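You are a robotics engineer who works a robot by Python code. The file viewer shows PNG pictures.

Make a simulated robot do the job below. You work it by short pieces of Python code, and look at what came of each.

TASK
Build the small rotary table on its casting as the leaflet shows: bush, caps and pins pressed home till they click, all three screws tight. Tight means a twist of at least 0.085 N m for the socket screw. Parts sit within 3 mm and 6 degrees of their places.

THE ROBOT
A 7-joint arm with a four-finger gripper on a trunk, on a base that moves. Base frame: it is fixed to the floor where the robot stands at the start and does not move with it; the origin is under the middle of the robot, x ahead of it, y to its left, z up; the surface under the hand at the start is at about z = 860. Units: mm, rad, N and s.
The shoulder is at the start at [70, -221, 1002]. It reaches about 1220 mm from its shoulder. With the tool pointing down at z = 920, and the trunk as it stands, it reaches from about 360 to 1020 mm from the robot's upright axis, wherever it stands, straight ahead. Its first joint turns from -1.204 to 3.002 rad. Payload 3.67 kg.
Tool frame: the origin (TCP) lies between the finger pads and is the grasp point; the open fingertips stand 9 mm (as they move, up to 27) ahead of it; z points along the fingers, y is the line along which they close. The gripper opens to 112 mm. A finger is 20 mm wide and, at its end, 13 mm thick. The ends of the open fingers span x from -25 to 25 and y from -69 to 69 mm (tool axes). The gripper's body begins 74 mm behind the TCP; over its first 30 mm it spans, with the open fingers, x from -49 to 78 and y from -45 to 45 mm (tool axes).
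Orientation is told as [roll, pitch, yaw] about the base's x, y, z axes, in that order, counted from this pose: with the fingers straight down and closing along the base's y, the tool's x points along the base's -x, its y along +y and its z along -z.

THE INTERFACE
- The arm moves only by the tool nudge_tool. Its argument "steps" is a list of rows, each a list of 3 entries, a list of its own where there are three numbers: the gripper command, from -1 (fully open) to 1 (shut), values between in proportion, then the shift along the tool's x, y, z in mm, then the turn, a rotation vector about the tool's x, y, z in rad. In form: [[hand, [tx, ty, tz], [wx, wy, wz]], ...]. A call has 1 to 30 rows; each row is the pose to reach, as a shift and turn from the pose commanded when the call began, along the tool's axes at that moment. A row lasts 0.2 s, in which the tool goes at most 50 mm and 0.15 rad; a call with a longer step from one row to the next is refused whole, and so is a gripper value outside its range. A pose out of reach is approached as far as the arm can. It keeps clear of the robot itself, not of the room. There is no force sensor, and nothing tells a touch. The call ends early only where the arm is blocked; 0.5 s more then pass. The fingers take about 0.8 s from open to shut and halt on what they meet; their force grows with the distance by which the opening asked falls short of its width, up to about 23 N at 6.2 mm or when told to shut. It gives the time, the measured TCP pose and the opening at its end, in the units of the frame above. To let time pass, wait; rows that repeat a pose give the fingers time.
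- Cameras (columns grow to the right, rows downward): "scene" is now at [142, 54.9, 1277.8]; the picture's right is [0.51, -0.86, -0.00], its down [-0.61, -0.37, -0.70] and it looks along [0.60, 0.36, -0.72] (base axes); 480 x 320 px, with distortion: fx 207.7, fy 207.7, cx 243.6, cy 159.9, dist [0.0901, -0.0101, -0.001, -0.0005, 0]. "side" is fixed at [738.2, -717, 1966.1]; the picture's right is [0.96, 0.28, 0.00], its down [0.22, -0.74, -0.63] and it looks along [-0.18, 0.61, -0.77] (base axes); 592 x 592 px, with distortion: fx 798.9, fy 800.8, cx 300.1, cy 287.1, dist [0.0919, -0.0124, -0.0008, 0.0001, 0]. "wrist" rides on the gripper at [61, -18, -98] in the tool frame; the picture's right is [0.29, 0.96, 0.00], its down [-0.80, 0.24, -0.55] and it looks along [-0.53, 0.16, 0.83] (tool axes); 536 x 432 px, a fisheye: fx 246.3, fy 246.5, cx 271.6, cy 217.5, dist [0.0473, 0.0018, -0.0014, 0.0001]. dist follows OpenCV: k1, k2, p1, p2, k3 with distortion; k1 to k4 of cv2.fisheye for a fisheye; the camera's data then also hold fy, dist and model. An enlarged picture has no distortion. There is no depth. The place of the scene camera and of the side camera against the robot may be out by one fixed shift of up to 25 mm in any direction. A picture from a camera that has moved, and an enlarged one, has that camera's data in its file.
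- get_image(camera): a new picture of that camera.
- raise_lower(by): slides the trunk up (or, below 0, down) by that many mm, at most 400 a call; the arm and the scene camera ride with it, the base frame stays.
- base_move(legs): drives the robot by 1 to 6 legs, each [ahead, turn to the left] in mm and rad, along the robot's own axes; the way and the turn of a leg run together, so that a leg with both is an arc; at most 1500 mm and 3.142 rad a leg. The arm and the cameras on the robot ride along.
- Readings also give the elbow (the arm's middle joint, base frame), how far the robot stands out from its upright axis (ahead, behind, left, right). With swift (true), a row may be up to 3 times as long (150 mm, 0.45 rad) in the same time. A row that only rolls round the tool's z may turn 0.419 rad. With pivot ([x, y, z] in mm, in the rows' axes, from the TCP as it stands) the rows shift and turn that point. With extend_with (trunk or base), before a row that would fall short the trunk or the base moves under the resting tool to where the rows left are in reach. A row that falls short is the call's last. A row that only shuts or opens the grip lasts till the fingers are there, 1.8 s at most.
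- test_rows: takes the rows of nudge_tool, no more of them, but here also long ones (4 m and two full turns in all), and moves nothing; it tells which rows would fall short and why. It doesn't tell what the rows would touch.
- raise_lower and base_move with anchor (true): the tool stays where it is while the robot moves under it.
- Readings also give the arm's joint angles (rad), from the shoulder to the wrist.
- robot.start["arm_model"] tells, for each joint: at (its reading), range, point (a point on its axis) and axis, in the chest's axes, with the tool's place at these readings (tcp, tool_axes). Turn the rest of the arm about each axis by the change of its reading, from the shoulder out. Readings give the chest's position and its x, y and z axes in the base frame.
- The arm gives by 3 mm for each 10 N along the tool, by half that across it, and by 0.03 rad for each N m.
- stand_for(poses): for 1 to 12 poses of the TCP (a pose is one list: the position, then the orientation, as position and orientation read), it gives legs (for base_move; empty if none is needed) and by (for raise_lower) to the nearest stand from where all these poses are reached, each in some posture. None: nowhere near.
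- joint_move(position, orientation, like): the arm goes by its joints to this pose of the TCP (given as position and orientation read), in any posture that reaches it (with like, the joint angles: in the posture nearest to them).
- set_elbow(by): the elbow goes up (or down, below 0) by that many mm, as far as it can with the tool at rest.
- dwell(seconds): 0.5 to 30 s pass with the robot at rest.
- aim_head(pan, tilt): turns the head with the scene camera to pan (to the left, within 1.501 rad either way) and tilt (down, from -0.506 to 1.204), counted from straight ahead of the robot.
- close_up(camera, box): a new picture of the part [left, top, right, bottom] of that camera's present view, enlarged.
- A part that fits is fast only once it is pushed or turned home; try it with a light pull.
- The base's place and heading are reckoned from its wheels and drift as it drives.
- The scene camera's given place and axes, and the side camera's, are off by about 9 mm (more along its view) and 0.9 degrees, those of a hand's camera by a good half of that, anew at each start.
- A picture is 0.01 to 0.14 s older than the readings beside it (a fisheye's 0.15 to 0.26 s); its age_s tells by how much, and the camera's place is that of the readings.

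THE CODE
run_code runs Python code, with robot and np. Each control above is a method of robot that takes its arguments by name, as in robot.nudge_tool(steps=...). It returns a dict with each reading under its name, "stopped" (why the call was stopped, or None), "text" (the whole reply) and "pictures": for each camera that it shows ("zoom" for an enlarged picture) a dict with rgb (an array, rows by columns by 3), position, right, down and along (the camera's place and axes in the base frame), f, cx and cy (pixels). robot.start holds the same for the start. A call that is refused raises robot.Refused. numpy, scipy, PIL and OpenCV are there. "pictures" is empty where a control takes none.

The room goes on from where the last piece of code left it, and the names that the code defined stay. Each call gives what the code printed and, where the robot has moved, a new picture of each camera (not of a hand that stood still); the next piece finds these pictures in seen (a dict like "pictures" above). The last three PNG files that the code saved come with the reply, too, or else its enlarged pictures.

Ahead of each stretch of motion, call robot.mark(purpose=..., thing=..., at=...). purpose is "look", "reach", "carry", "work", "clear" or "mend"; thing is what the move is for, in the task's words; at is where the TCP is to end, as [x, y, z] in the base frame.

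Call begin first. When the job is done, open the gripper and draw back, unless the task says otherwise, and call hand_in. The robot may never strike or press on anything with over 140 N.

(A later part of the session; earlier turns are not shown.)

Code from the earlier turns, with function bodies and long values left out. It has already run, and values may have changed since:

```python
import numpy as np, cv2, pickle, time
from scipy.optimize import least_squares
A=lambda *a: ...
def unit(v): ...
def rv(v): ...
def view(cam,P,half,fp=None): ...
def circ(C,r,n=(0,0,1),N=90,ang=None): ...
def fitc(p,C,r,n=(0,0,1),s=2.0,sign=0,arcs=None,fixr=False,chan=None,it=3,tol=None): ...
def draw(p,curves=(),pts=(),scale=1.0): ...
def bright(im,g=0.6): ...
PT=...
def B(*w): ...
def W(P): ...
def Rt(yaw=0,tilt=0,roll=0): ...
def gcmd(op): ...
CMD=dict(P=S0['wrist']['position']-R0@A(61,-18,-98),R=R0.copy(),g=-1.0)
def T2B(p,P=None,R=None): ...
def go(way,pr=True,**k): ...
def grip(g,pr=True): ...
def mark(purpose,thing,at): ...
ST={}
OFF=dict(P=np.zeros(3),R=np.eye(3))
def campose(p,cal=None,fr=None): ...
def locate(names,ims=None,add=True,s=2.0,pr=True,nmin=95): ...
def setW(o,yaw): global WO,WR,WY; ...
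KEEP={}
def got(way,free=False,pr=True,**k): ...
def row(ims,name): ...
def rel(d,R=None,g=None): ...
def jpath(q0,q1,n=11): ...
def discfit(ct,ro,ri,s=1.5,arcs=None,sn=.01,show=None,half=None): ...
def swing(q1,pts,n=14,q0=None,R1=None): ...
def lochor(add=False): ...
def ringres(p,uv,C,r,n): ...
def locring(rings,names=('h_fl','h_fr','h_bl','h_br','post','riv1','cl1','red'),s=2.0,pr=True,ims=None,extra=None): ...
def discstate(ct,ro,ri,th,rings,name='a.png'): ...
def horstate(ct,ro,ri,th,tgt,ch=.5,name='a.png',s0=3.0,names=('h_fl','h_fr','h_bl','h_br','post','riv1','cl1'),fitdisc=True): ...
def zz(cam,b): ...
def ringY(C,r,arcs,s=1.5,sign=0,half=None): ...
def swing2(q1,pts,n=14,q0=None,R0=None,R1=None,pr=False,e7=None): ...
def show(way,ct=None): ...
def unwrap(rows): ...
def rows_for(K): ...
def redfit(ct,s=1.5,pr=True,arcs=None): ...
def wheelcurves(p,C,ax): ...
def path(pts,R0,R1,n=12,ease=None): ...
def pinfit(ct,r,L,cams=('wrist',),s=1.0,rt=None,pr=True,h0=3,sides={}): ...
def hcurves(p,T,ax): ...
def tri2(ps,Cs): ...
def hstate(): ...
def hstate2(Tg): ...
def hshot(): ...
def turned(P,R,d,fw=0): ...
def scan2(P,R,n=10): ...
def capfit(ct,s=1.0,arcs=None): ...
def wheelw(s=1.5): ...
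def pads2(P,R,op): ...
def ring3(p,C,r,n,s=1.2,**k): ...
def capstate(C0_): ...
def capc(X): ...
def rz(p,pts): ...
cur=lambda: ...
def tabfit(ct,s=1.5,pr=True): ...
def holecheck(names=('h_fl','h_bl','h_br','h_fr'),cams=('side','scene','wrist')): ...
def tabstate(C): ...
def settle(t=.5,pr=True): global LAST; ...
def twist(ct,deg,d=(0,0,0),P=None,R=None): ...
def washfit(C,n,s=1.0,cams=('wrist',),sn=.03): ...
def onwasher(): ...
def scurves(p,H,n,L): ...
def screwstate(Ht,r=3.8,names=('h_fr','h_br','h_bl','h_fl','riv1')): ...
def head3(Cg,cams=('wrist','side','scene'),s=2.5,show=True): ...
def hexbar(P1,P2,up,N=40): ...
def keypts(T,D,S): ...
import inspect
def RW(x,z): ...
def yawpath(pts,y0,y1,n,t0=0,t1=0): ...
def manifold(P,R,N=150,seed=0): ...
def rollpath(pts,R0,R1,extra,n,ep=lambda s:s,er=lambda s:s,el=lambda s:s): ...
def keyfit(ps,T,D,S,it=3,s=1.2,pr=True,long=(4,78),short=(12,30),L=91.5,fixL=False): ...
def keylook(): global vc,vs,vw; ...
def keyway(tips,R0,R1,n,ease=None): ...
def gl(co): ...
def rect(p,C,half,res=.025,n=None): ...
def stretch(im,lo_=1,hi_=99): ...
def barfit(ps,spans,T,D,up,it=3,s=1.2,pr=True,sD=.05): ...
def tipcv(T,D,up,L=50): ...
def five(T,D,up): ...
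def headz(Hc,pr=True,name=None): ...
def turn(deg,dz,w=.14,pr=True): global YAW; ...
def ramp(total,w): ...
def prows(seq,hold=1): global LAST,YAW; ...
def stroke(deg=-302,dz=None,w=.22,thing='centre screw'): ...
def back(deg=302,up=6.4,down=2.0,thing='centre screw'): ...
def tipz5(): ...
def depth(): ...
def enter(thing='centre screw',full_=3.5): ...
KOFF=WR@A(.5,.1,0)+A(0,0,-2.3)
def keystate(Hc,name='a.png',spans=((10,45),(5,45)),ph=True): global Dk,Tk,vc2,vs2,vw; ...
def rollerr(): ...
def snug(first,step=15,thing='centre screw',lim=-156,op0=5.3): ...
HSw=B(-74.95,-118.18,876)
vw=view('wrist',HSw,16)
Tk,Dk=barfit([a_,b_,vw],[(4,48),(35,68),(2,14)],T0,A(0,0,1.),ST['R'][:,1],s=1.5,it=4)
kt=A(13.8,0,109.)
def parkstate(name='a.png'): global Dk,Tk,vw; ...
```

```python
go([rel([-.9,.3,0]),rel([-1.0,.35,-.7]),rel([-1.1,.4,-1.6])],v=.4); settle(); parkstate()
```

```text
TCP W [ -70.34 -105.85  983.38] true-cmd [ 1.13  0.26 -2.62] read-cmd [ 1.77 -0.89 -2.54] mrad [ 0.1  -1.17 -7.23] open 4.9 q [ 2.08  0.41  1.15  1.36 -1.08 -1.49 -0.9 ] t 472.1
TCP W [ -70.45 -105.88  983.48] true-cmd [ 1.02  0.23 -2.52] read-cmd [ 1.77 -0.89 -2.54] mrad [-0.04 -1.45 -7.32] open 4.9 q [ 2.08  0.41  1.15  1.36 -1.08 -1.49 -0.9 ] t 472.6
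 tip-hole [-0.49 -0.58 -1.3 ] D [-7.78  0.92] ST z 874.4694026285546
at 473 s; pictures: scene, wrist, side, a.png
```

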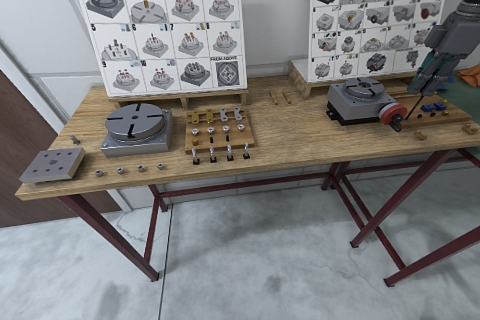

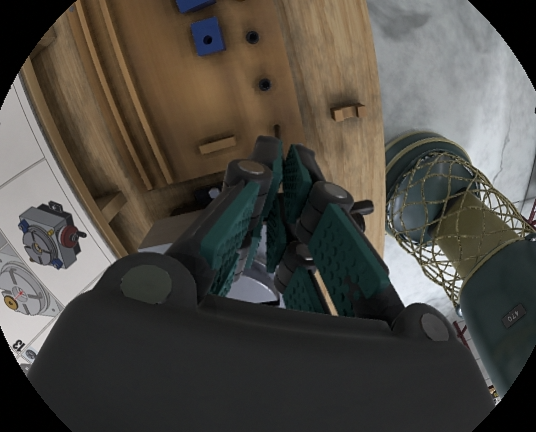

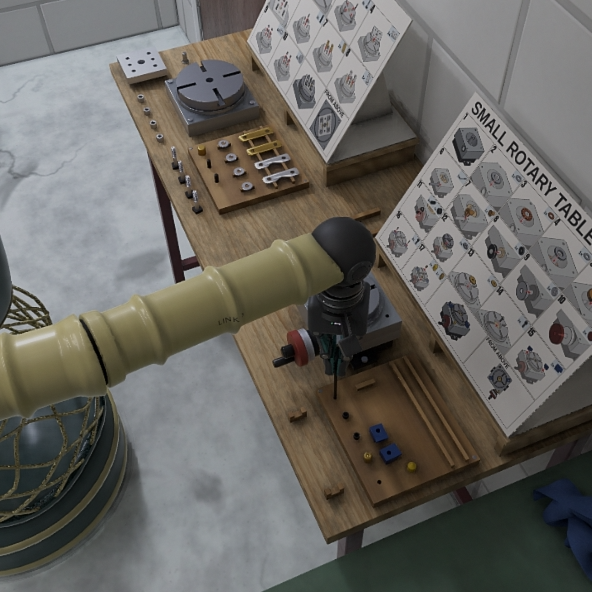

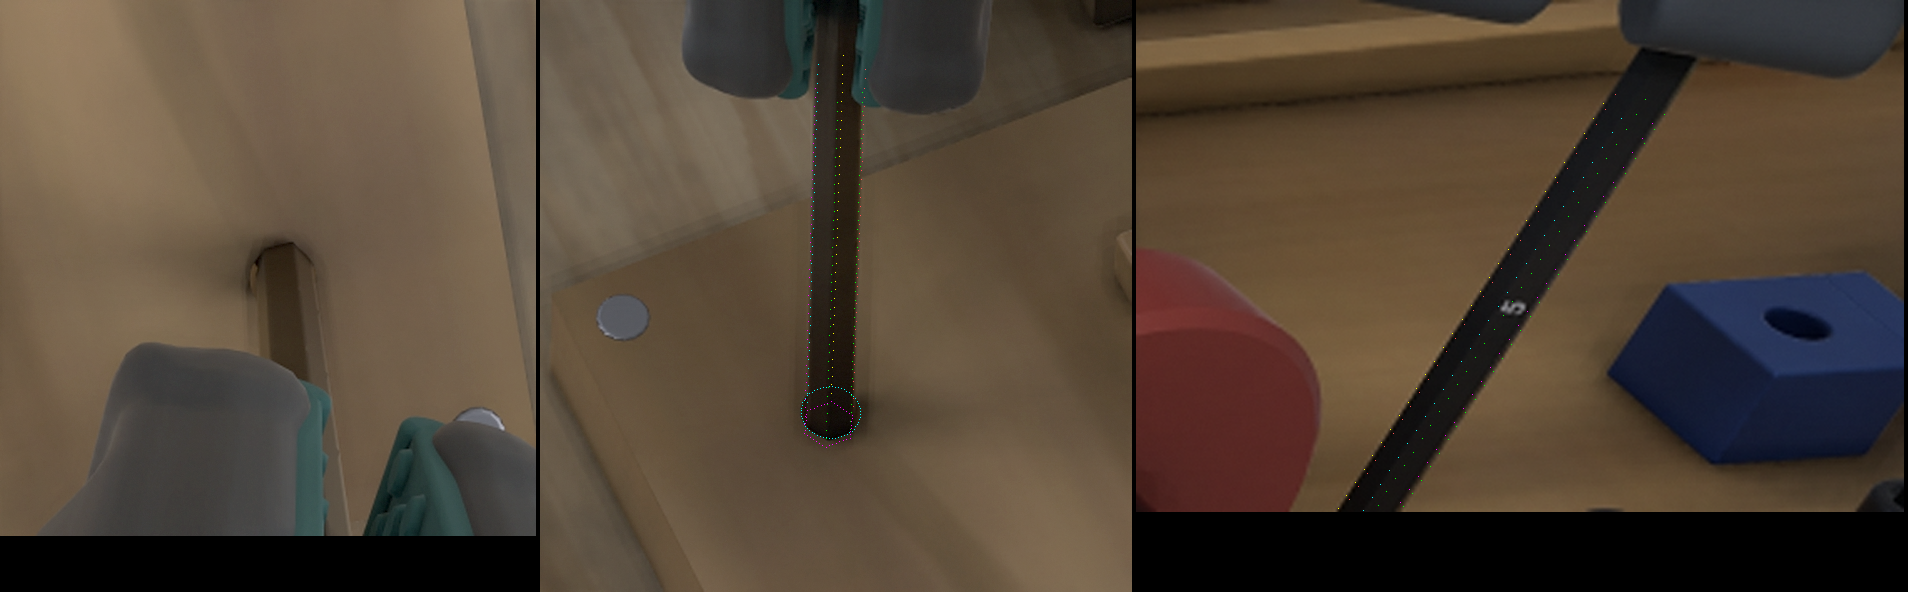

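```python
mark('carry','hex key',CMD['P']+A(0,0,-12.3))
go([rel([.3,.4,-3]),rel([.4,.5,-12.3])],v=2); settle(); parkstate()
```

```text
TCP W [ -70.48 -104.06  972.23] true-cmd [ 0.6   1.55 -1.47] read-cmd [ 0.48  0.51 -1.14] mrad [-3.55  0.65 -6.6 ] open 4.9 q [ 2.07  0.41  1.14  1.37 -1.08 -1.47 -0.9 ] t 474.3
TCP W [ -70.36 -104.52  971.84] true-cmd [ 0.72  1.09 -1.86] read-cmd [ 0.52  0.09 -1.54] mrad [-1.74  0.99 -6.95] open 4.9 q [ 2.07  0.41  1.14  1.37 -1.08 -1.47 -0.9 ] t 474.8
 tip-hole [ -0.44   0.71 -13.6 ] D [-11.33   1.98] ST z 862.8647609203343
at 475 s; pictures: scene, wrist, side, a.png
```

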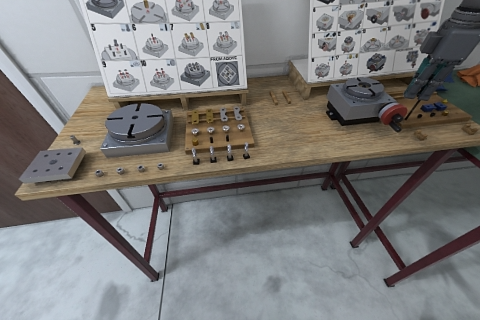

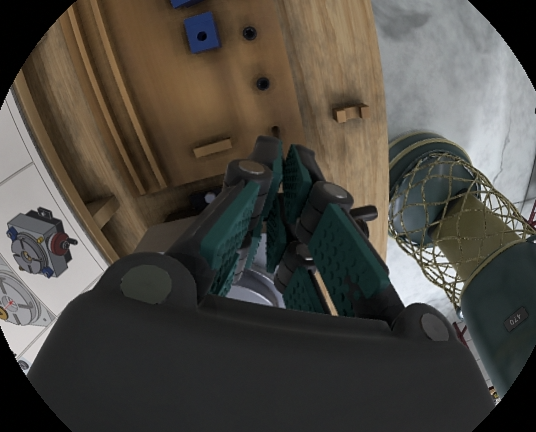

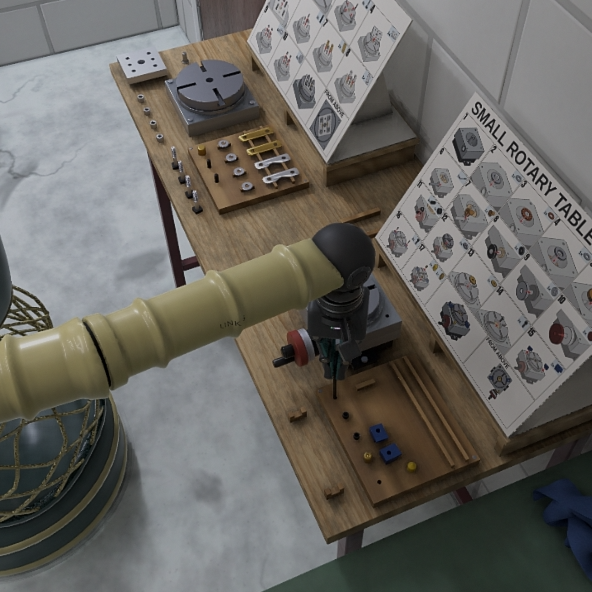

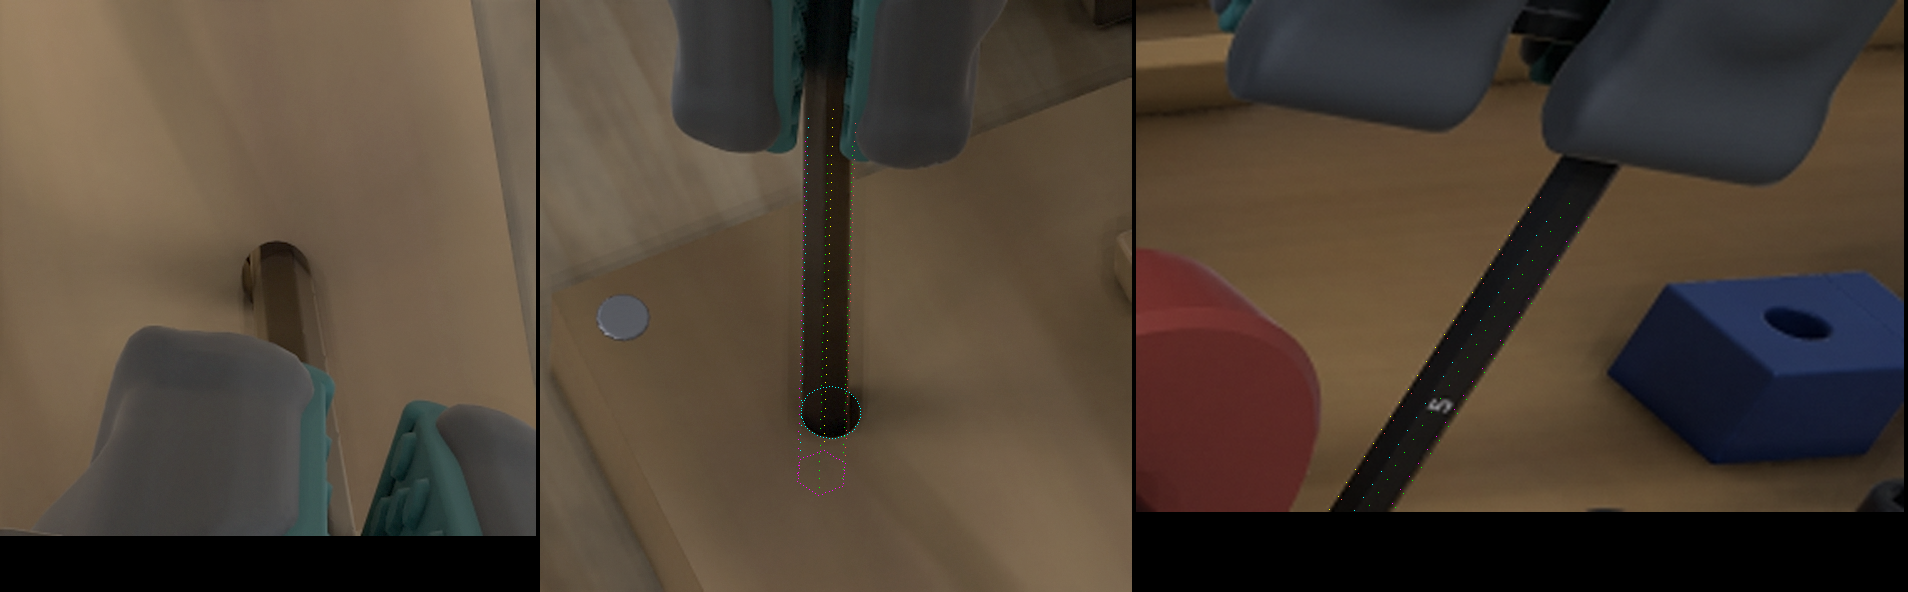

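```python
CL1=B(-43.2,-201.6,888.7); CL2=B(-44.9,-240,888.7)
mid=(CL1+CL2)/2
a_=view('side',mid+WR@A(-10,-5,-5),42); b_=view('scene',mid+A(0,0,-5),40); c_=view('wrist',CL1+A(0,0,-4),24)
print(type(KEEP['cl']))
def gridlines(im,half,res,step=10):
    im=im.copy(); N=im.shape[0]
    for k in np.arange(-int(half/step)*step,half+.1,step):
        j=int(round((N-1)/2-k/res))
        if 0<=j<N:
            im[j,::6]=(0,255,0); im[::6,j]=(0,255,0); cv2.putText(im,'%d'%k,(2,j-2),0,.4,(255,255,0),1); cv2.putText(im,'%d'%k,(j+2,12),0,.4,(255,255,0),1)
    return im
row([bright(a_['rgb'],.7),bright(b_['rgb'],.7),bright(c_['rgb'],.6)],'a.png')
row([bright(KEEP['cl']['rgb'],.7),bright(KEEP['cl_b']['rgb'],.7)],'b.png')
row([gridlines(bright(rect(a_,C,22,.06),.6),22,.06,5) for C in (CL1,CL2)],'c.png')
```

```text
<class 'dict'>
at 475 s; pictures: a.png, b.png, c.png
```

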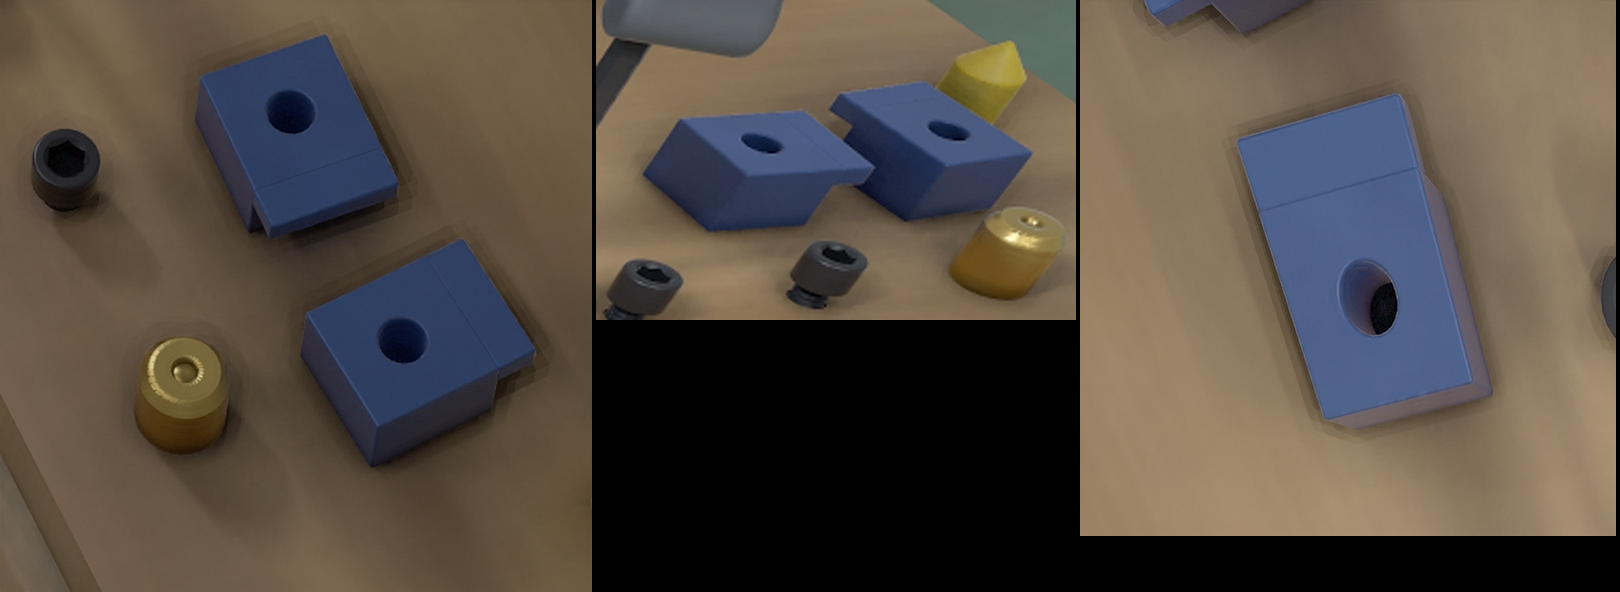

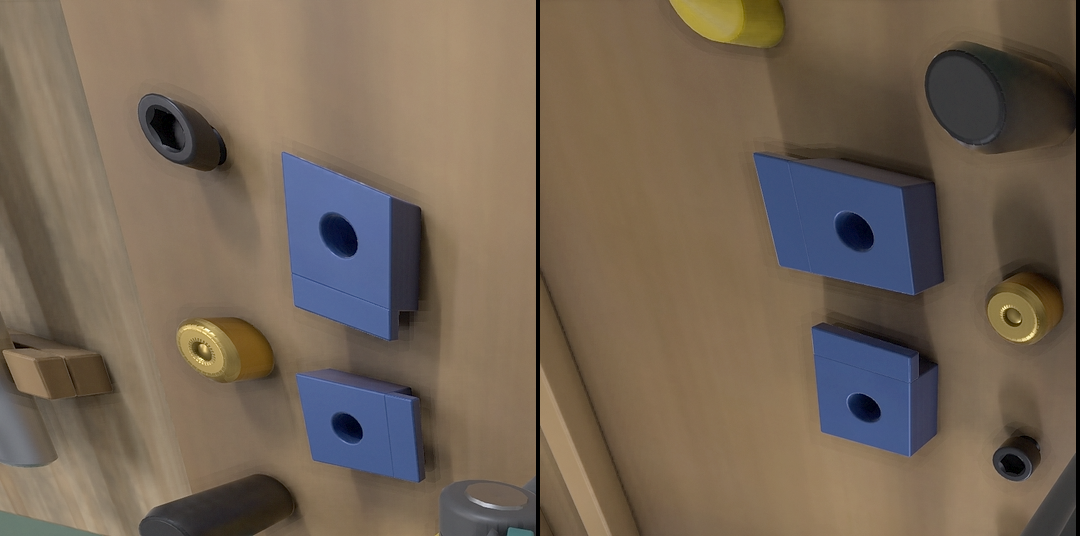

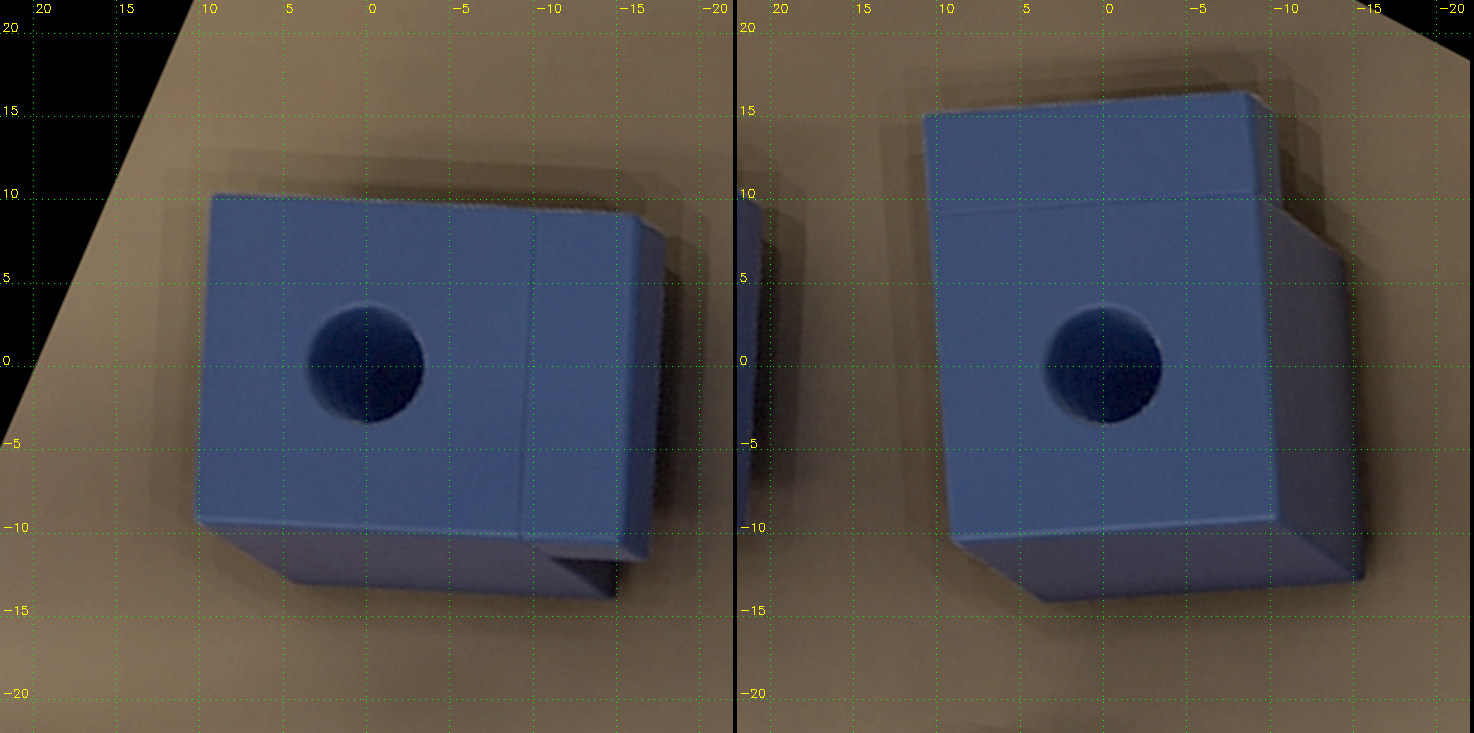

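```python
mark('clear','hex key',CMD['P']+A(0,0,24))
grip(gcmd(16),pr=False)
OFF.update(P=WR@A(.6,.3,0)+A(0,0,-2.2),R=np.eye(3))
hd1=-92.7; Rc1=Rt(hd1+180); ct=A(15,0,27.4-9.5)   # clamp's top hole centre in the tool frame
Pc1=CL1+WR@A(.5,0,0)-Rc1@ct
go([rel([0,0,22],None,gcmd(20))],v=10,tail=False,pr=False)
mark('reach','blue clamp',Pc1)
wy=path([CMD['P']+OFF['P'],B(-60,-135,995),B(-45,-175,965),Pc1+A(0,0,30),Pc1+A(0,0,14)],CMD['R'],Rc1,12)
got([(P,R,gcmd(25.5)) for P,R in wy],v=16); settle()
def clampcv(C,hd,n=A(0,0,1.)):
    u=WR@A(np.cos(np.radians(hd)),np.sin(np.radians(hd)),0); u=unit(u-n*(n@u)); v=np.cross(n,u)
    def poly(ps): return np.vstack([np.linspace(ps[i],ps[(i+1)%len(ps)],25) for i in range(len(ps))])
    f=lambda a,b,h:C+a*u+b*v+h*n
    return [poly([f(-10,-10,0),f(16,-10,0),f(16,10,0),f(-10,10,0)]),poly([f(-10,-10,-12.7),f(10,-10,-12.7),f(10,10,-12.7),f(-10,10,-12.7)]),circ(C,3.5,n,50)]
vw=view('wrist',CL1+WR@A(-8,0,0),34); vs=view('side',CL1+WR@A(-10,10,5),45); vk=view('side',HSw+A(0,0,45),60)
cv=clampcv(CL1,hd1)+pads2(ST['P'],ST['R'],25.5)
row([draw(dict(vw,rgb=bright(vw['rgb'],.7)),cv,scale=1.2),draw(dict(vs,rgb=bright(vs['rgb'],.7)),cv),vk['rgb']],'a.png')
```

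```text
TCP W [ -41.98 -185.94  920.98] true-cmd [ 0.61  0.98 -1.82] read-cmd [ 0.55  0.67 -1.14] mrad [-0.45 -3.28 -4.35] open 24.7 q [ 1.94  0.39  1.17  1.17 -1.16 -1.48 -1.52] t 479.6
TCP W [ -42.07 -186.03  920.91] true-cmd [ 0.52  0.88 -1.89] read-cmd [ 0.48  0.6  -1.24] mrad [ 0.1  -3.47 -4.67] open 24.7 q [ 1.94  0.39  1.17  1.17 -1.16 -1.48 -1.52] t 480.1
at 480 s; pictures: scene, wrist, side, a.png
```

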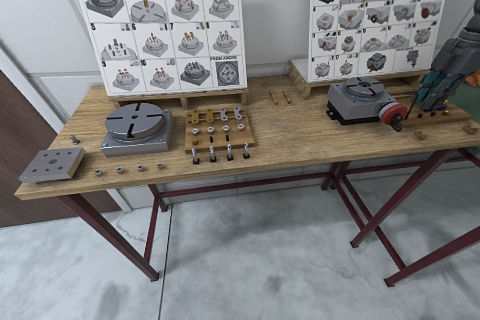

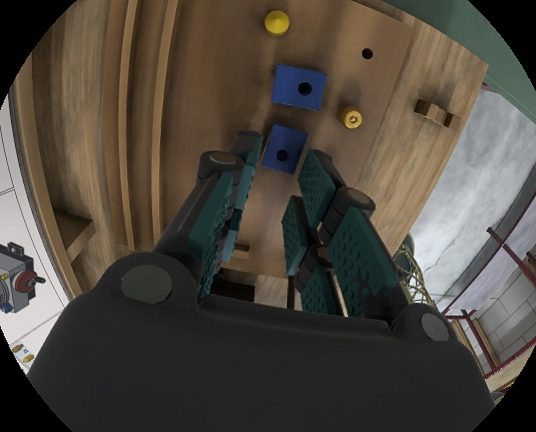

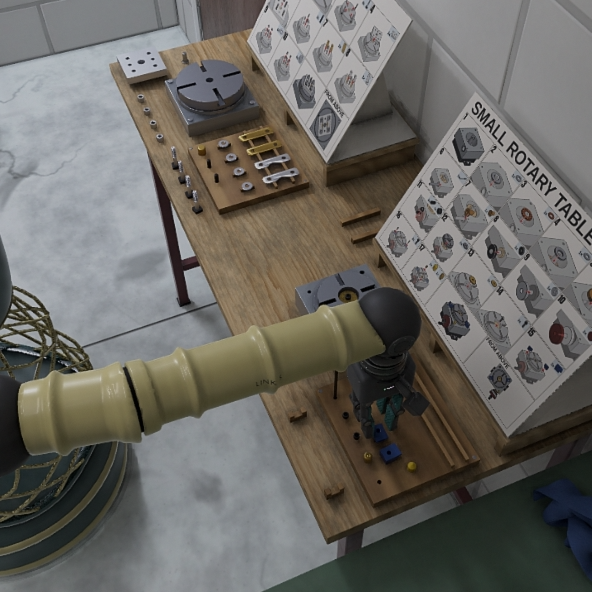

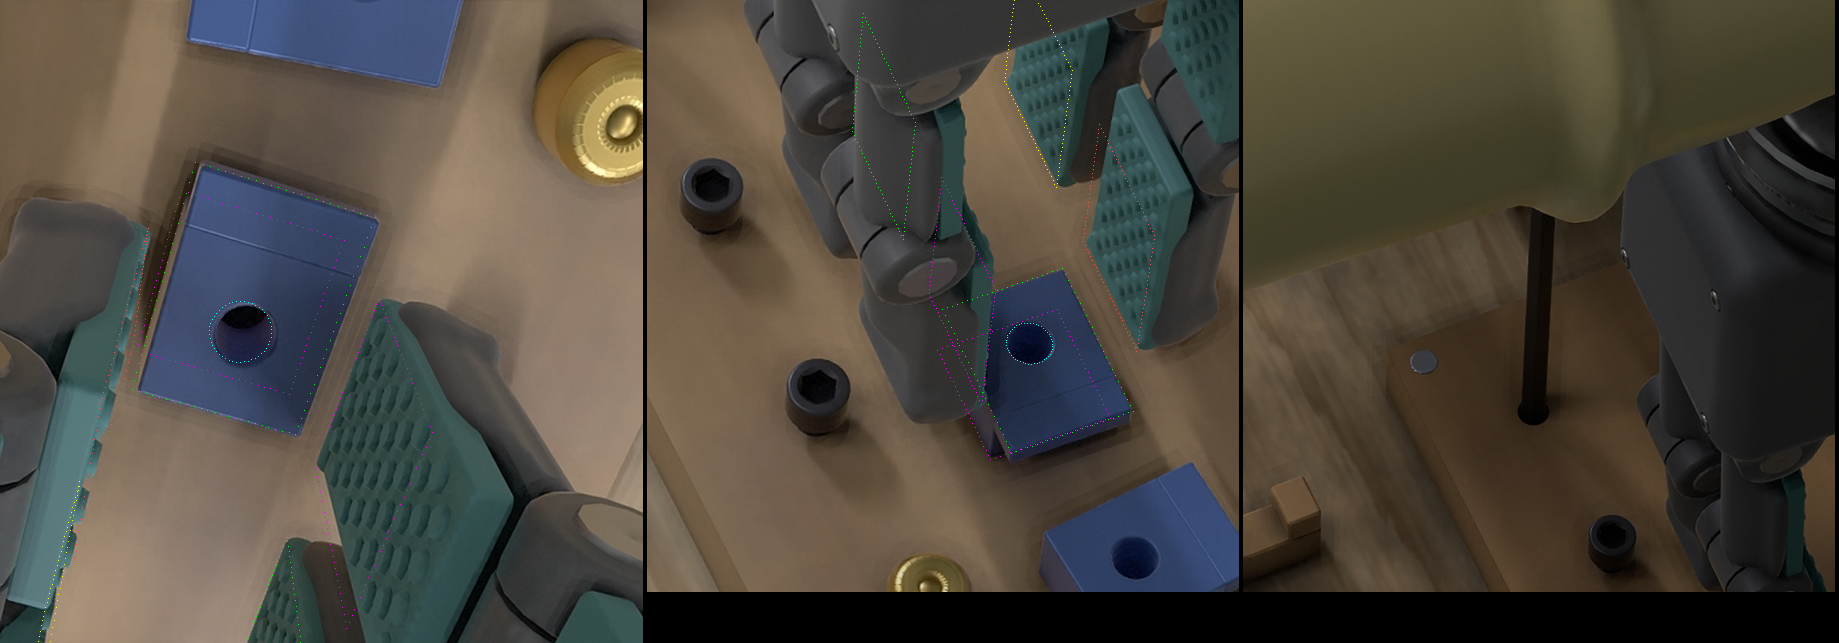

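```python
mark('reach','blue clamp',Pc1)
go([rel([-.1,-.3,-13.6])],v=4,tail=False,pr=False); grip(gcmd(12),pr=False); settle()
vw=view('wrist',CL1,26); o=fitc(vw,CL1,3.5,A(0,0,1.),1.0,True); print(W(o['C']),o['r'],o['rms'])
ct=ST['R'].T@(o['C']-ST['P']); print('ct',ct)
vs=view('side',CL1+WR@A(-10,10,5),45)
cv=clampcv(o['C'],hd1)
row([draw(dict(vw,rgb=bright(vw['rgb'],.7)),cv,scale=1.2),draw(dict(vs,rgb=bright(vs['rgb'],.7)),cv)],'a.png')
```

```text
TCP W [ -42.42 -187.97  906.97] true-cmd [ 0.27 -0.75 -2.23] read-cmd [ 0.5  -0.46 -0.64] mrad [-0.7  -2.8  -6.48] open 20.0 q [ 1.93  0.39  1.16  1.17 -1.16 -1.47 -1.52] t 482.6
[ -43.31 -202.76  888.7 ] 3.6399892698232086 0.040095496760292525
ct [14.8   0.15 18.28]
at 483 s; pictures: scene, wrist, side, a.png
```

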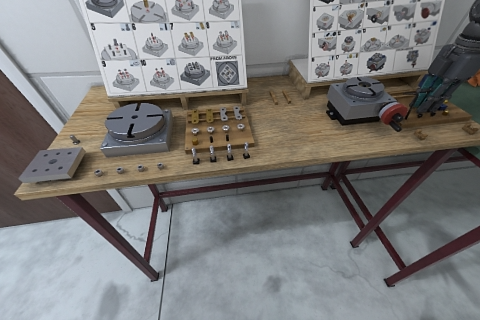

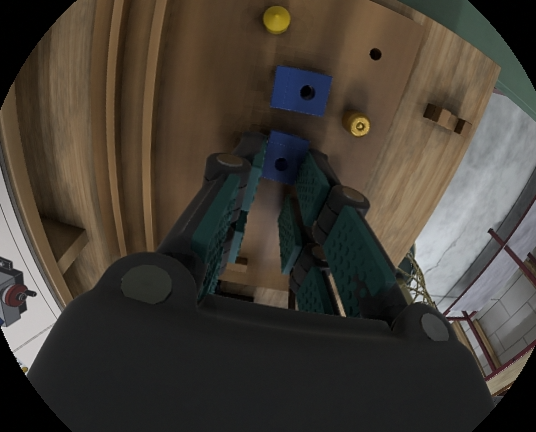

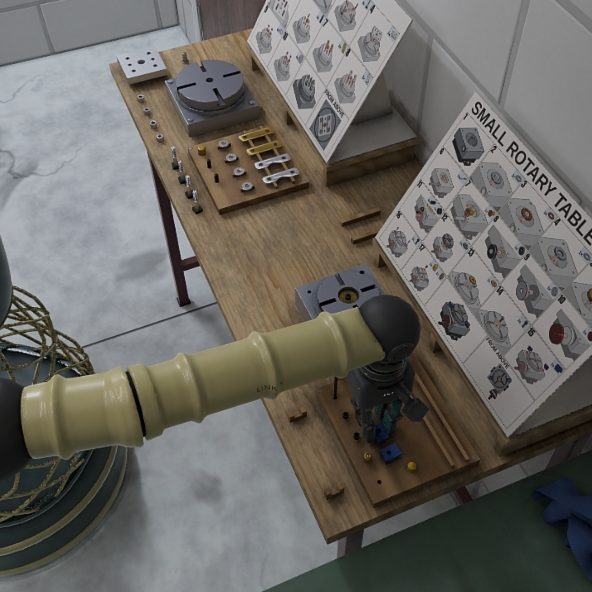

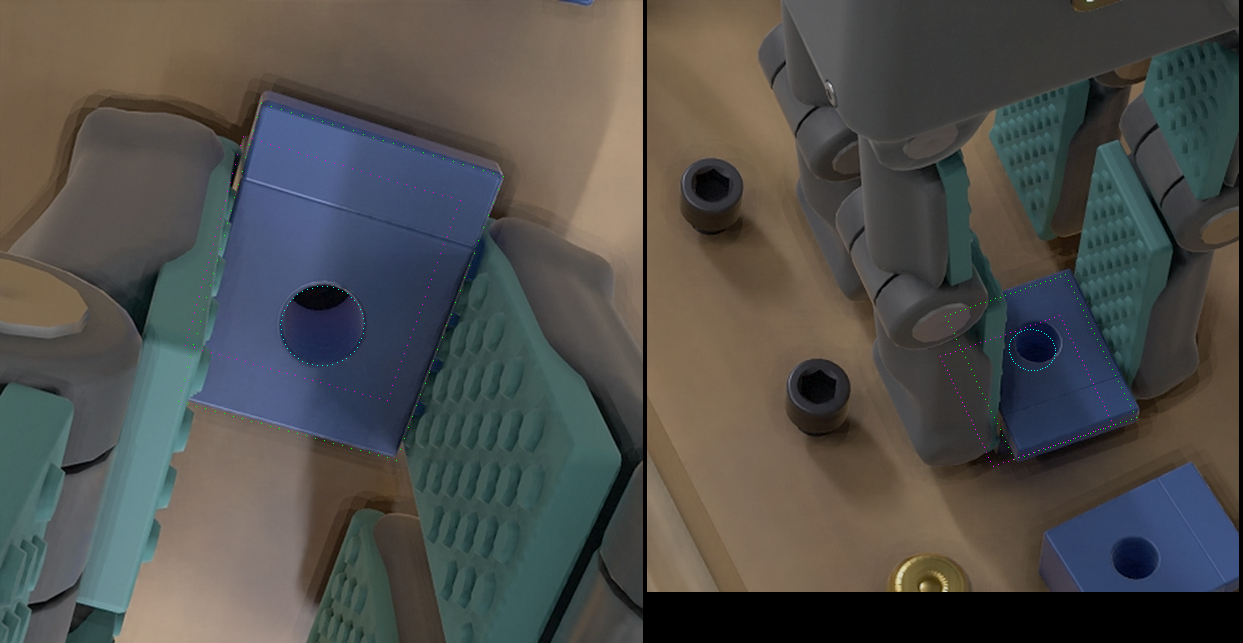

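```python
print({k:W(PT[k]) for k in ('h_fl','h_br','h_bl','h_fr')})
Hbr=B(47,-47,936); Hfl=B(-47,47,936)
Rb=Rt(-45); Cb=Hbr+A(0,0,12.7); ob=unit(WR@A(1,-1,0))
c0=T2B(ct,CMD['P']+OFF['P'],CMD['R'])
cs_=[c0,c0+A(0,0,22),B(-15,-170,945),B(35,-100,972),Cb+ob*8+A(0,0,18),Cb+ob*2+A(0,0,9.5)]
wy=[(P-R@ct,R) for P,R in path(cs_,CMD['R'],Rb,20,ease=lambda s:np.interp(s,[0,.08,.88,1],[0,0,1,1]))]
mark('carry','blue clamp',Cb-Rb@ct)
got(wy,v=16,w=.14); settle()
def clampstate(H,hd,name='a.png',n=A(0,0,1.)):
    global vw,vs,Cn,Cs_
    Cn=T2B(ct,ST['P'],ST['R']); vw=view('wrist',Cn,28); vs=view('side',Cn+A(0,0,-6),28)
    o=fitc(vw,Cn,3.6,n,1.0,True); print(' wrist: ct',ST['R'].T@(o['C']-ST['P']),'clamp-H',(o['C']-H)@WR)
    cv=clampcv(o['C'],hd)+[circ(H,3,n,40),circ(B(0,0,958),49,n,300),circ(B(0,0,943.5),55,n,300)]
    row([draw(dict(vw,rgb=bright(vw['rgb'],.7)),cv,scale=1.5),draw(dict(vs,rgb=bright(vs['rgb'],.7)),cv,scale=1.4)],name)
clampstate(Hbr,135)
```

```text
{'h_fl': array([-47.01,  46.98, 936.02]), 'h_br': array([ 47.  , -47.03, 936.  ]), 'h_bl': array([ 50.04,  50.  , 935.98]), 'h_fr': array([-54.  , -50.06, 935.96])}
TCP W [ 58.37 -58.66 976.66] true-cmd [ 0.19  0.63 -2.03] read-cmd [ 1.38  1.2  -3.92] mrad [-0.19  1.95  0.73] open 20.0 q [ 2.07  0.07  0.96  0.97 -0.84 -1.45  0.78] t 487.6
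TCP W [ 58.38 -58.79 976.65] true-cmd [ 0.21  0.5  -2.03] read-cmd [ 1.38  1.2  -4.02] mrad [-0.16  2.03  1.01] open 20.0 q [ 2.07  0.07  0.96  0.97 -0.84 -1.45  0.78] t 488.1
 wrist: ct [15.12  0.14 18.28] clamp-H [ 0.74 -1.01 22.39]
at 488 s; pictures: scene, wrist, side, a.png
```

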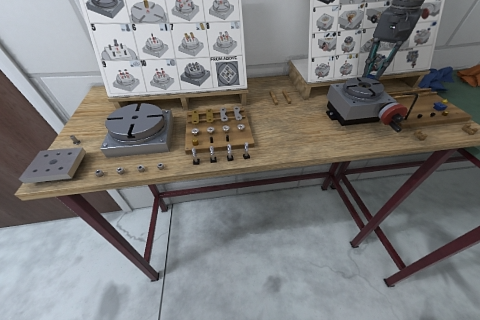

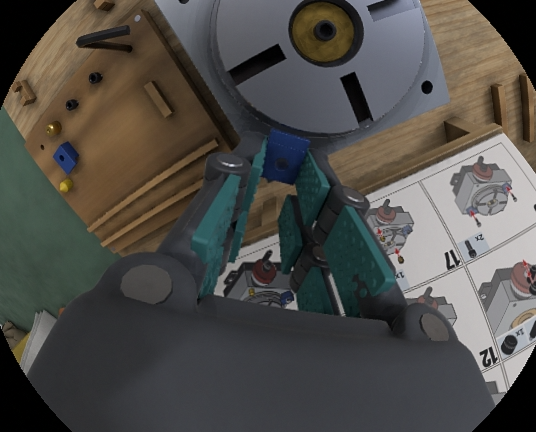

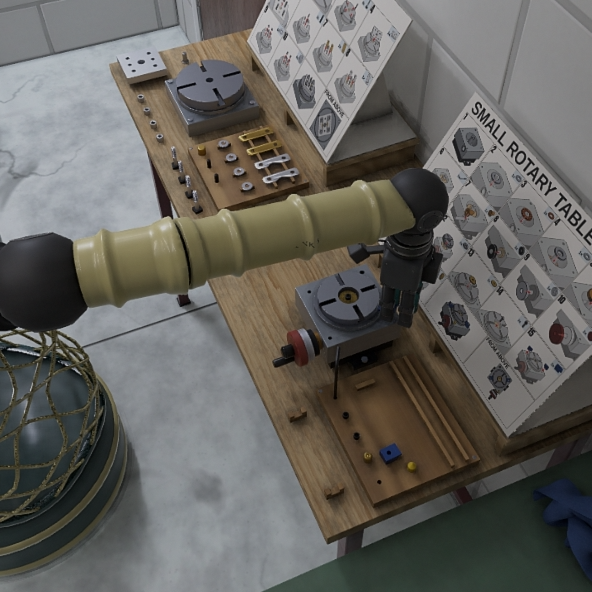

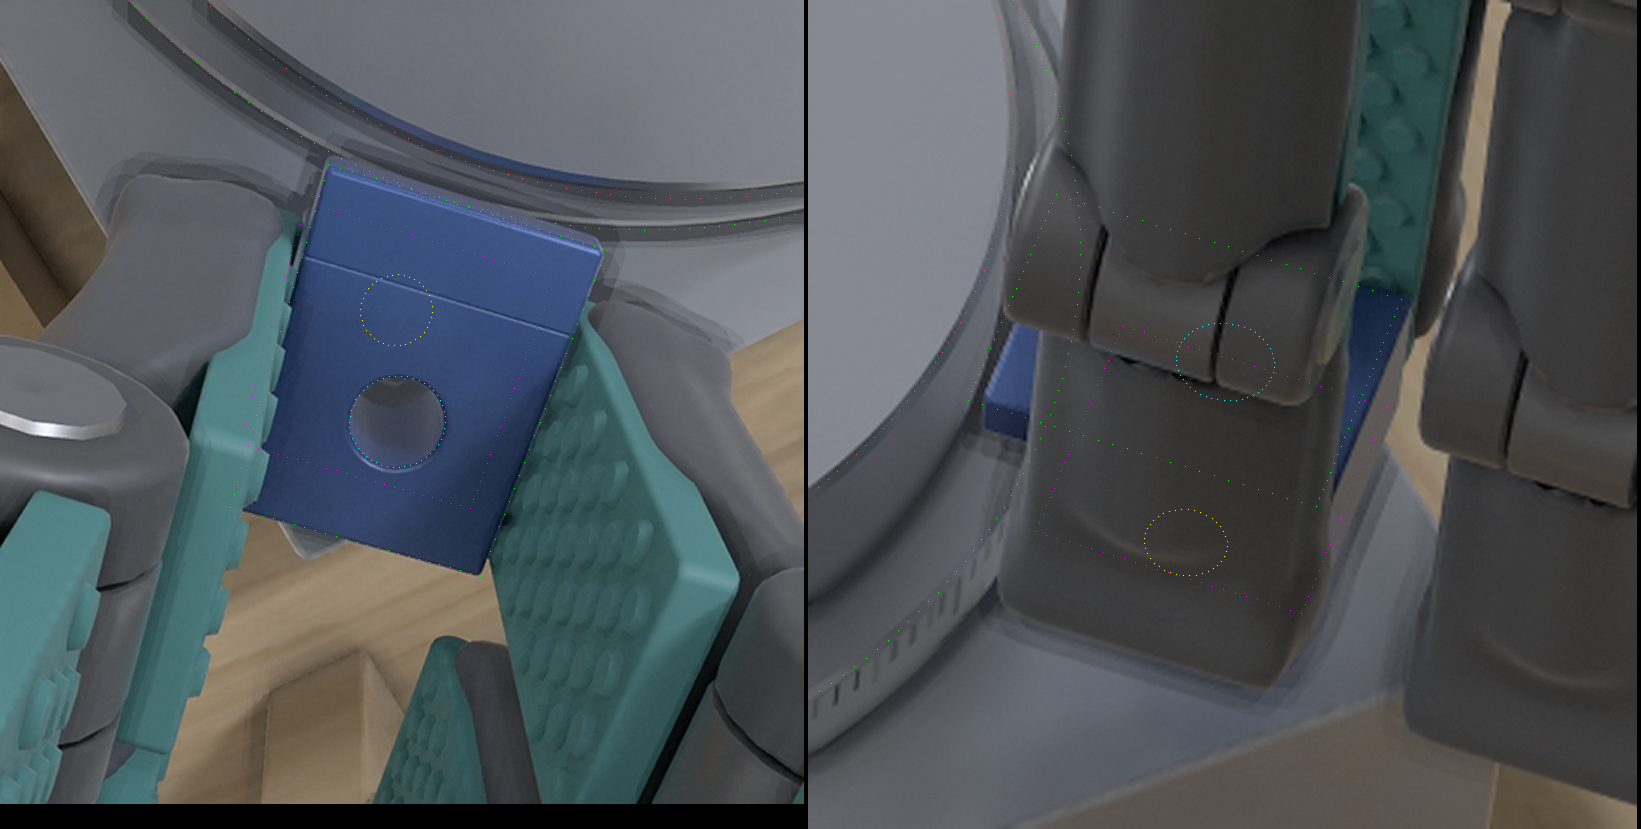

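```python
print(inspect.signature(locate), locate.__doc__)
UP=A(0,0,1.)
LMS={'h_bl':(PT['h_bl'],4.1),'h_fr':(PT['h_fr'],3.1),'h_fl':(PT['h_fl'],3.0),'h_br':(PT['h_br'],3.0),'cs':(B(.0,-.1,956.4),4.95)}
def relpose(names,pr=True,pics=None):
    "rigid correction (true = Rc@(P-c)+c+t) of the hand camera's present pose, from known circles"
    obs=[]
    for k in names:
        C,r=LMS[k]; p=view('wrist',C,9 if k!='cs' else 11); o=fitc(p,C,r,UP,1.6,True); o=fitc(p,o['C'],o['r'],UP,.6,True)
        if pics is not None: pics.append(draw(dict(p,rgb=bright(p['rgb'],.7)),[circ(o['C'],o['r'],UP,60)],scale=.7))
        if pr: print('  ',k,(o['C']-C)@WR,round(o['r'],2),round(o['rms'],3))
        if o['rms']<.09: obs.append((C,o['C']))
    c=campose(p)[1]
    def res(x):
        Rc=rv(x[3:]); return np.concatenate([np.cross(unit(Rc@(m-c)),C-c-x[:3])/.08 for C,m in obs]+[x[:3]/1.2,x[3:]/.004])
    x=least_squares(res,np.zeros(6),x_scale=[1,1,1,.01,.01,.01]).x
    if pr: print('   corr',x[:3]@WR,x[3:]@WR*1000,'res',abs(res(x)[:-6]).max().round(1))
    return lambda P:rv(x[3:])@(P-c)+c+x[:3]
pics=[]; fx=relpose(['h_bl','h_fr','cs'],pics=pics); row(pics,'a.png')
ct=A(15.0,.14,18.28); print((fx(T2B(ct,ST['P'],ST['R']))-Hbr)@WR)
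```

```text
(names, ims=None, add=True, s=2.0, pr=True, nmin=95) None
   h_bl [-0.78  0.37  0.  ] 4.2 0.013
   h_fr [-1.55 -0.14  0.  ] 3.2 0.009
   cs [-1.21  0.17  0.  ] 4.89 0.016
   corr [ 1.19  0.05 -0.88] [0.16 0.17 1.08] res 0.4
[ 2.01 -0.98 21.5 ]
at 488 s; pictures: a.png
```

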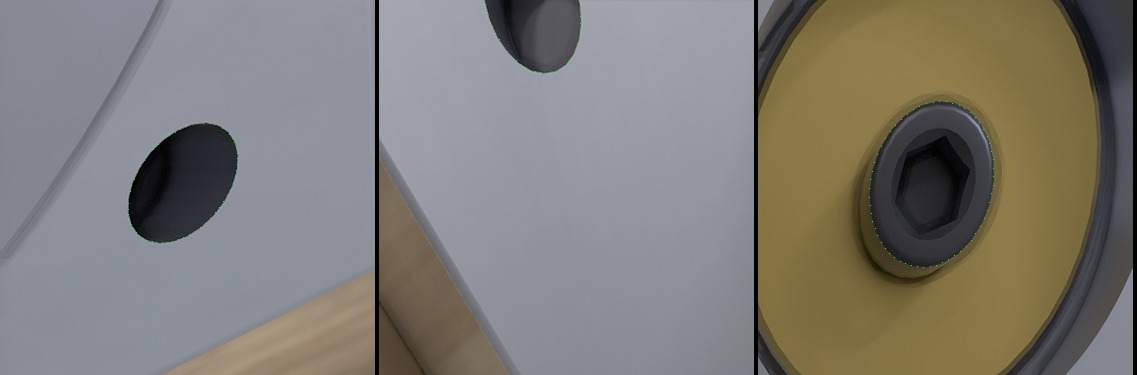

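```python
go([rel([-1.2,.6,-3]),rel([-1.6,.8,-7.9])],v=2); settle()
fx=relpose(['h_bl','cs','h_fr']); print((fx(T2B(ct,ST['P'],ST['R']))-Hbr)@WR); clampstate(Hbr,135)
```

```text
TCP W [ 56.79 -57.82 967.54] true-cmd [ 0.22  0.67 -3.24] read-cmd [ 2.39  0.63 -2.02] mrad [0.58 1.81 1.9 ] open 20.0 q [ 2.06  0.07  0.96  0.98 -0.84 -1.44  0.79] t 489.6
TCP W [ 56.79 -57.8  967.74] true-cmd [ 0.22  0.69 -3.05] read-cmd [ 2.39  0.63 -1.92] mrad [0.71 1.82 2.06] open 20.0 q [ 2.06  0.07  0.96  0.98 -0.84 -1.44  0.79] t 490.1
   h_bl [-1.8   0.01  0.  ] 4.16 0.012
   cs [-1.6   0.22  0.  ] 4.83 0.015
   h_fr [-1.26  0.5   0.  ] 3.15 0.009
   corr [ 1.63 -0.34  0.68] [-0.42  0.3  -0.05] res 0.4
[ 0.82 -0.49 14.16]
 wrist: ct [15.14  0.12 18.28] clamp-H [-0.88 -0.02 13.48]
at 490 s; pictures: scene, wrist, side, a.png
```

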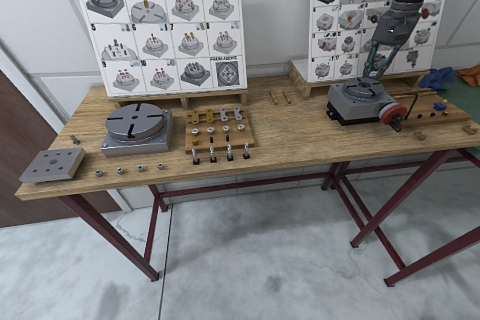

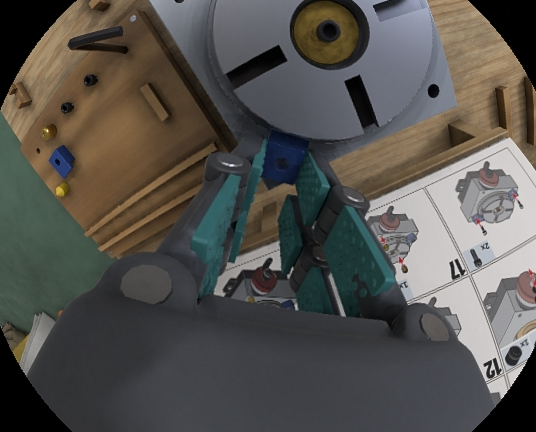

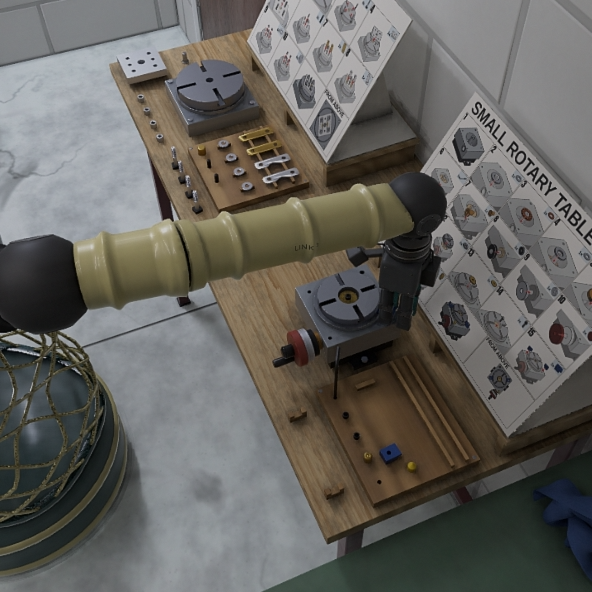

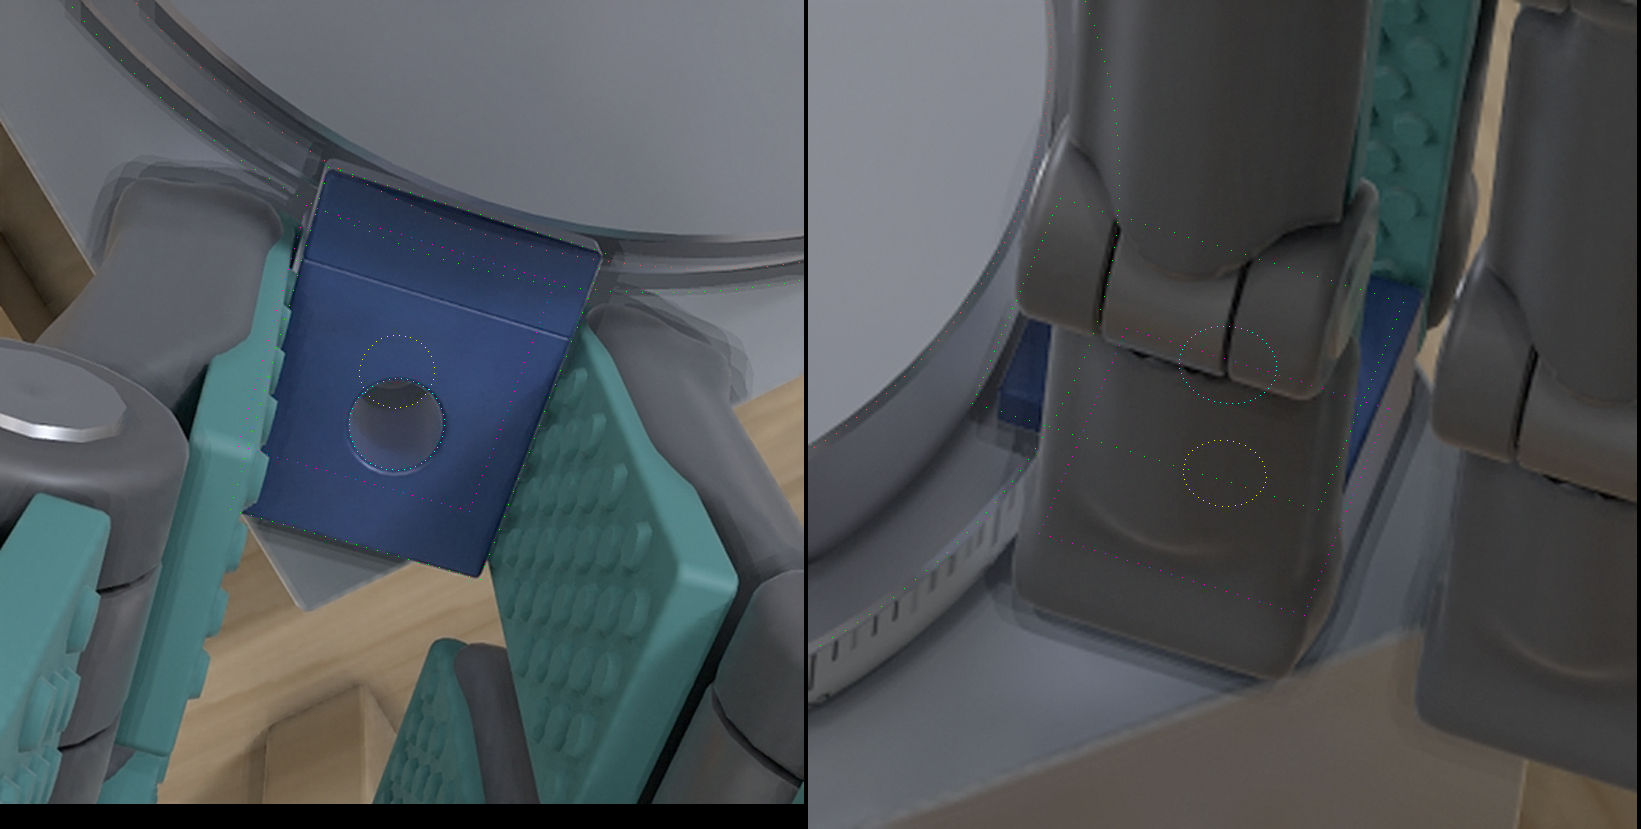

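```python
ct=A(15.13,.13,18.28)
go([rel([-.65,.35,-.8]),rel([-.7,.4,-1.6])],v=.6); settle()
fx=relpose(['h_bl','cs','h_fr']); print((fx(T2B(ct,ST['P'],ST['R']))-Hbr)@WR); clampstate(Hbr,135)
```

```text
TCP W [ 56.33 -58.55 967.51] true-cmd [ 0.46 -0.46 -1.68] read-cmd [ 1.31 -0.5  -4.52] mrad [0.3  0.78 0.34] open 20.0 q [ 2.06  0.08  0.95  0.99 -0.84 -1.44  0.79] t 491.2
TCP W [ 56.34 -58.56 967.51] true-cmd [ 0.46 -0.47 -1.67] read-cmd [ 1.37 -0.42 -4.52] mrad [0.22 0.74 0.31] open 20.0 q [ 2.06  0.08  0.95  0.99 -0.84 -1.44  0.79] t 491.7
   h_bl [-0.98 -0.31  0.  ] 4.2 0.013
   cs [-1.39 -0.44  0.  ] 4.89 0.015
   h_fr [-1.63 -0.63  0.  ] 3.19 0.01
   corr [ 1.47  0.61 -0.62] [0.14 0.86 1.57] res 0.4
[ 0.1  -0.08 12.58]
 wrist: ct [15.13  0.1  18.28] clamp-H [-1.31 -0.79 13.24]
at 492 s; pictures: scene, wrist, side, a.png
```

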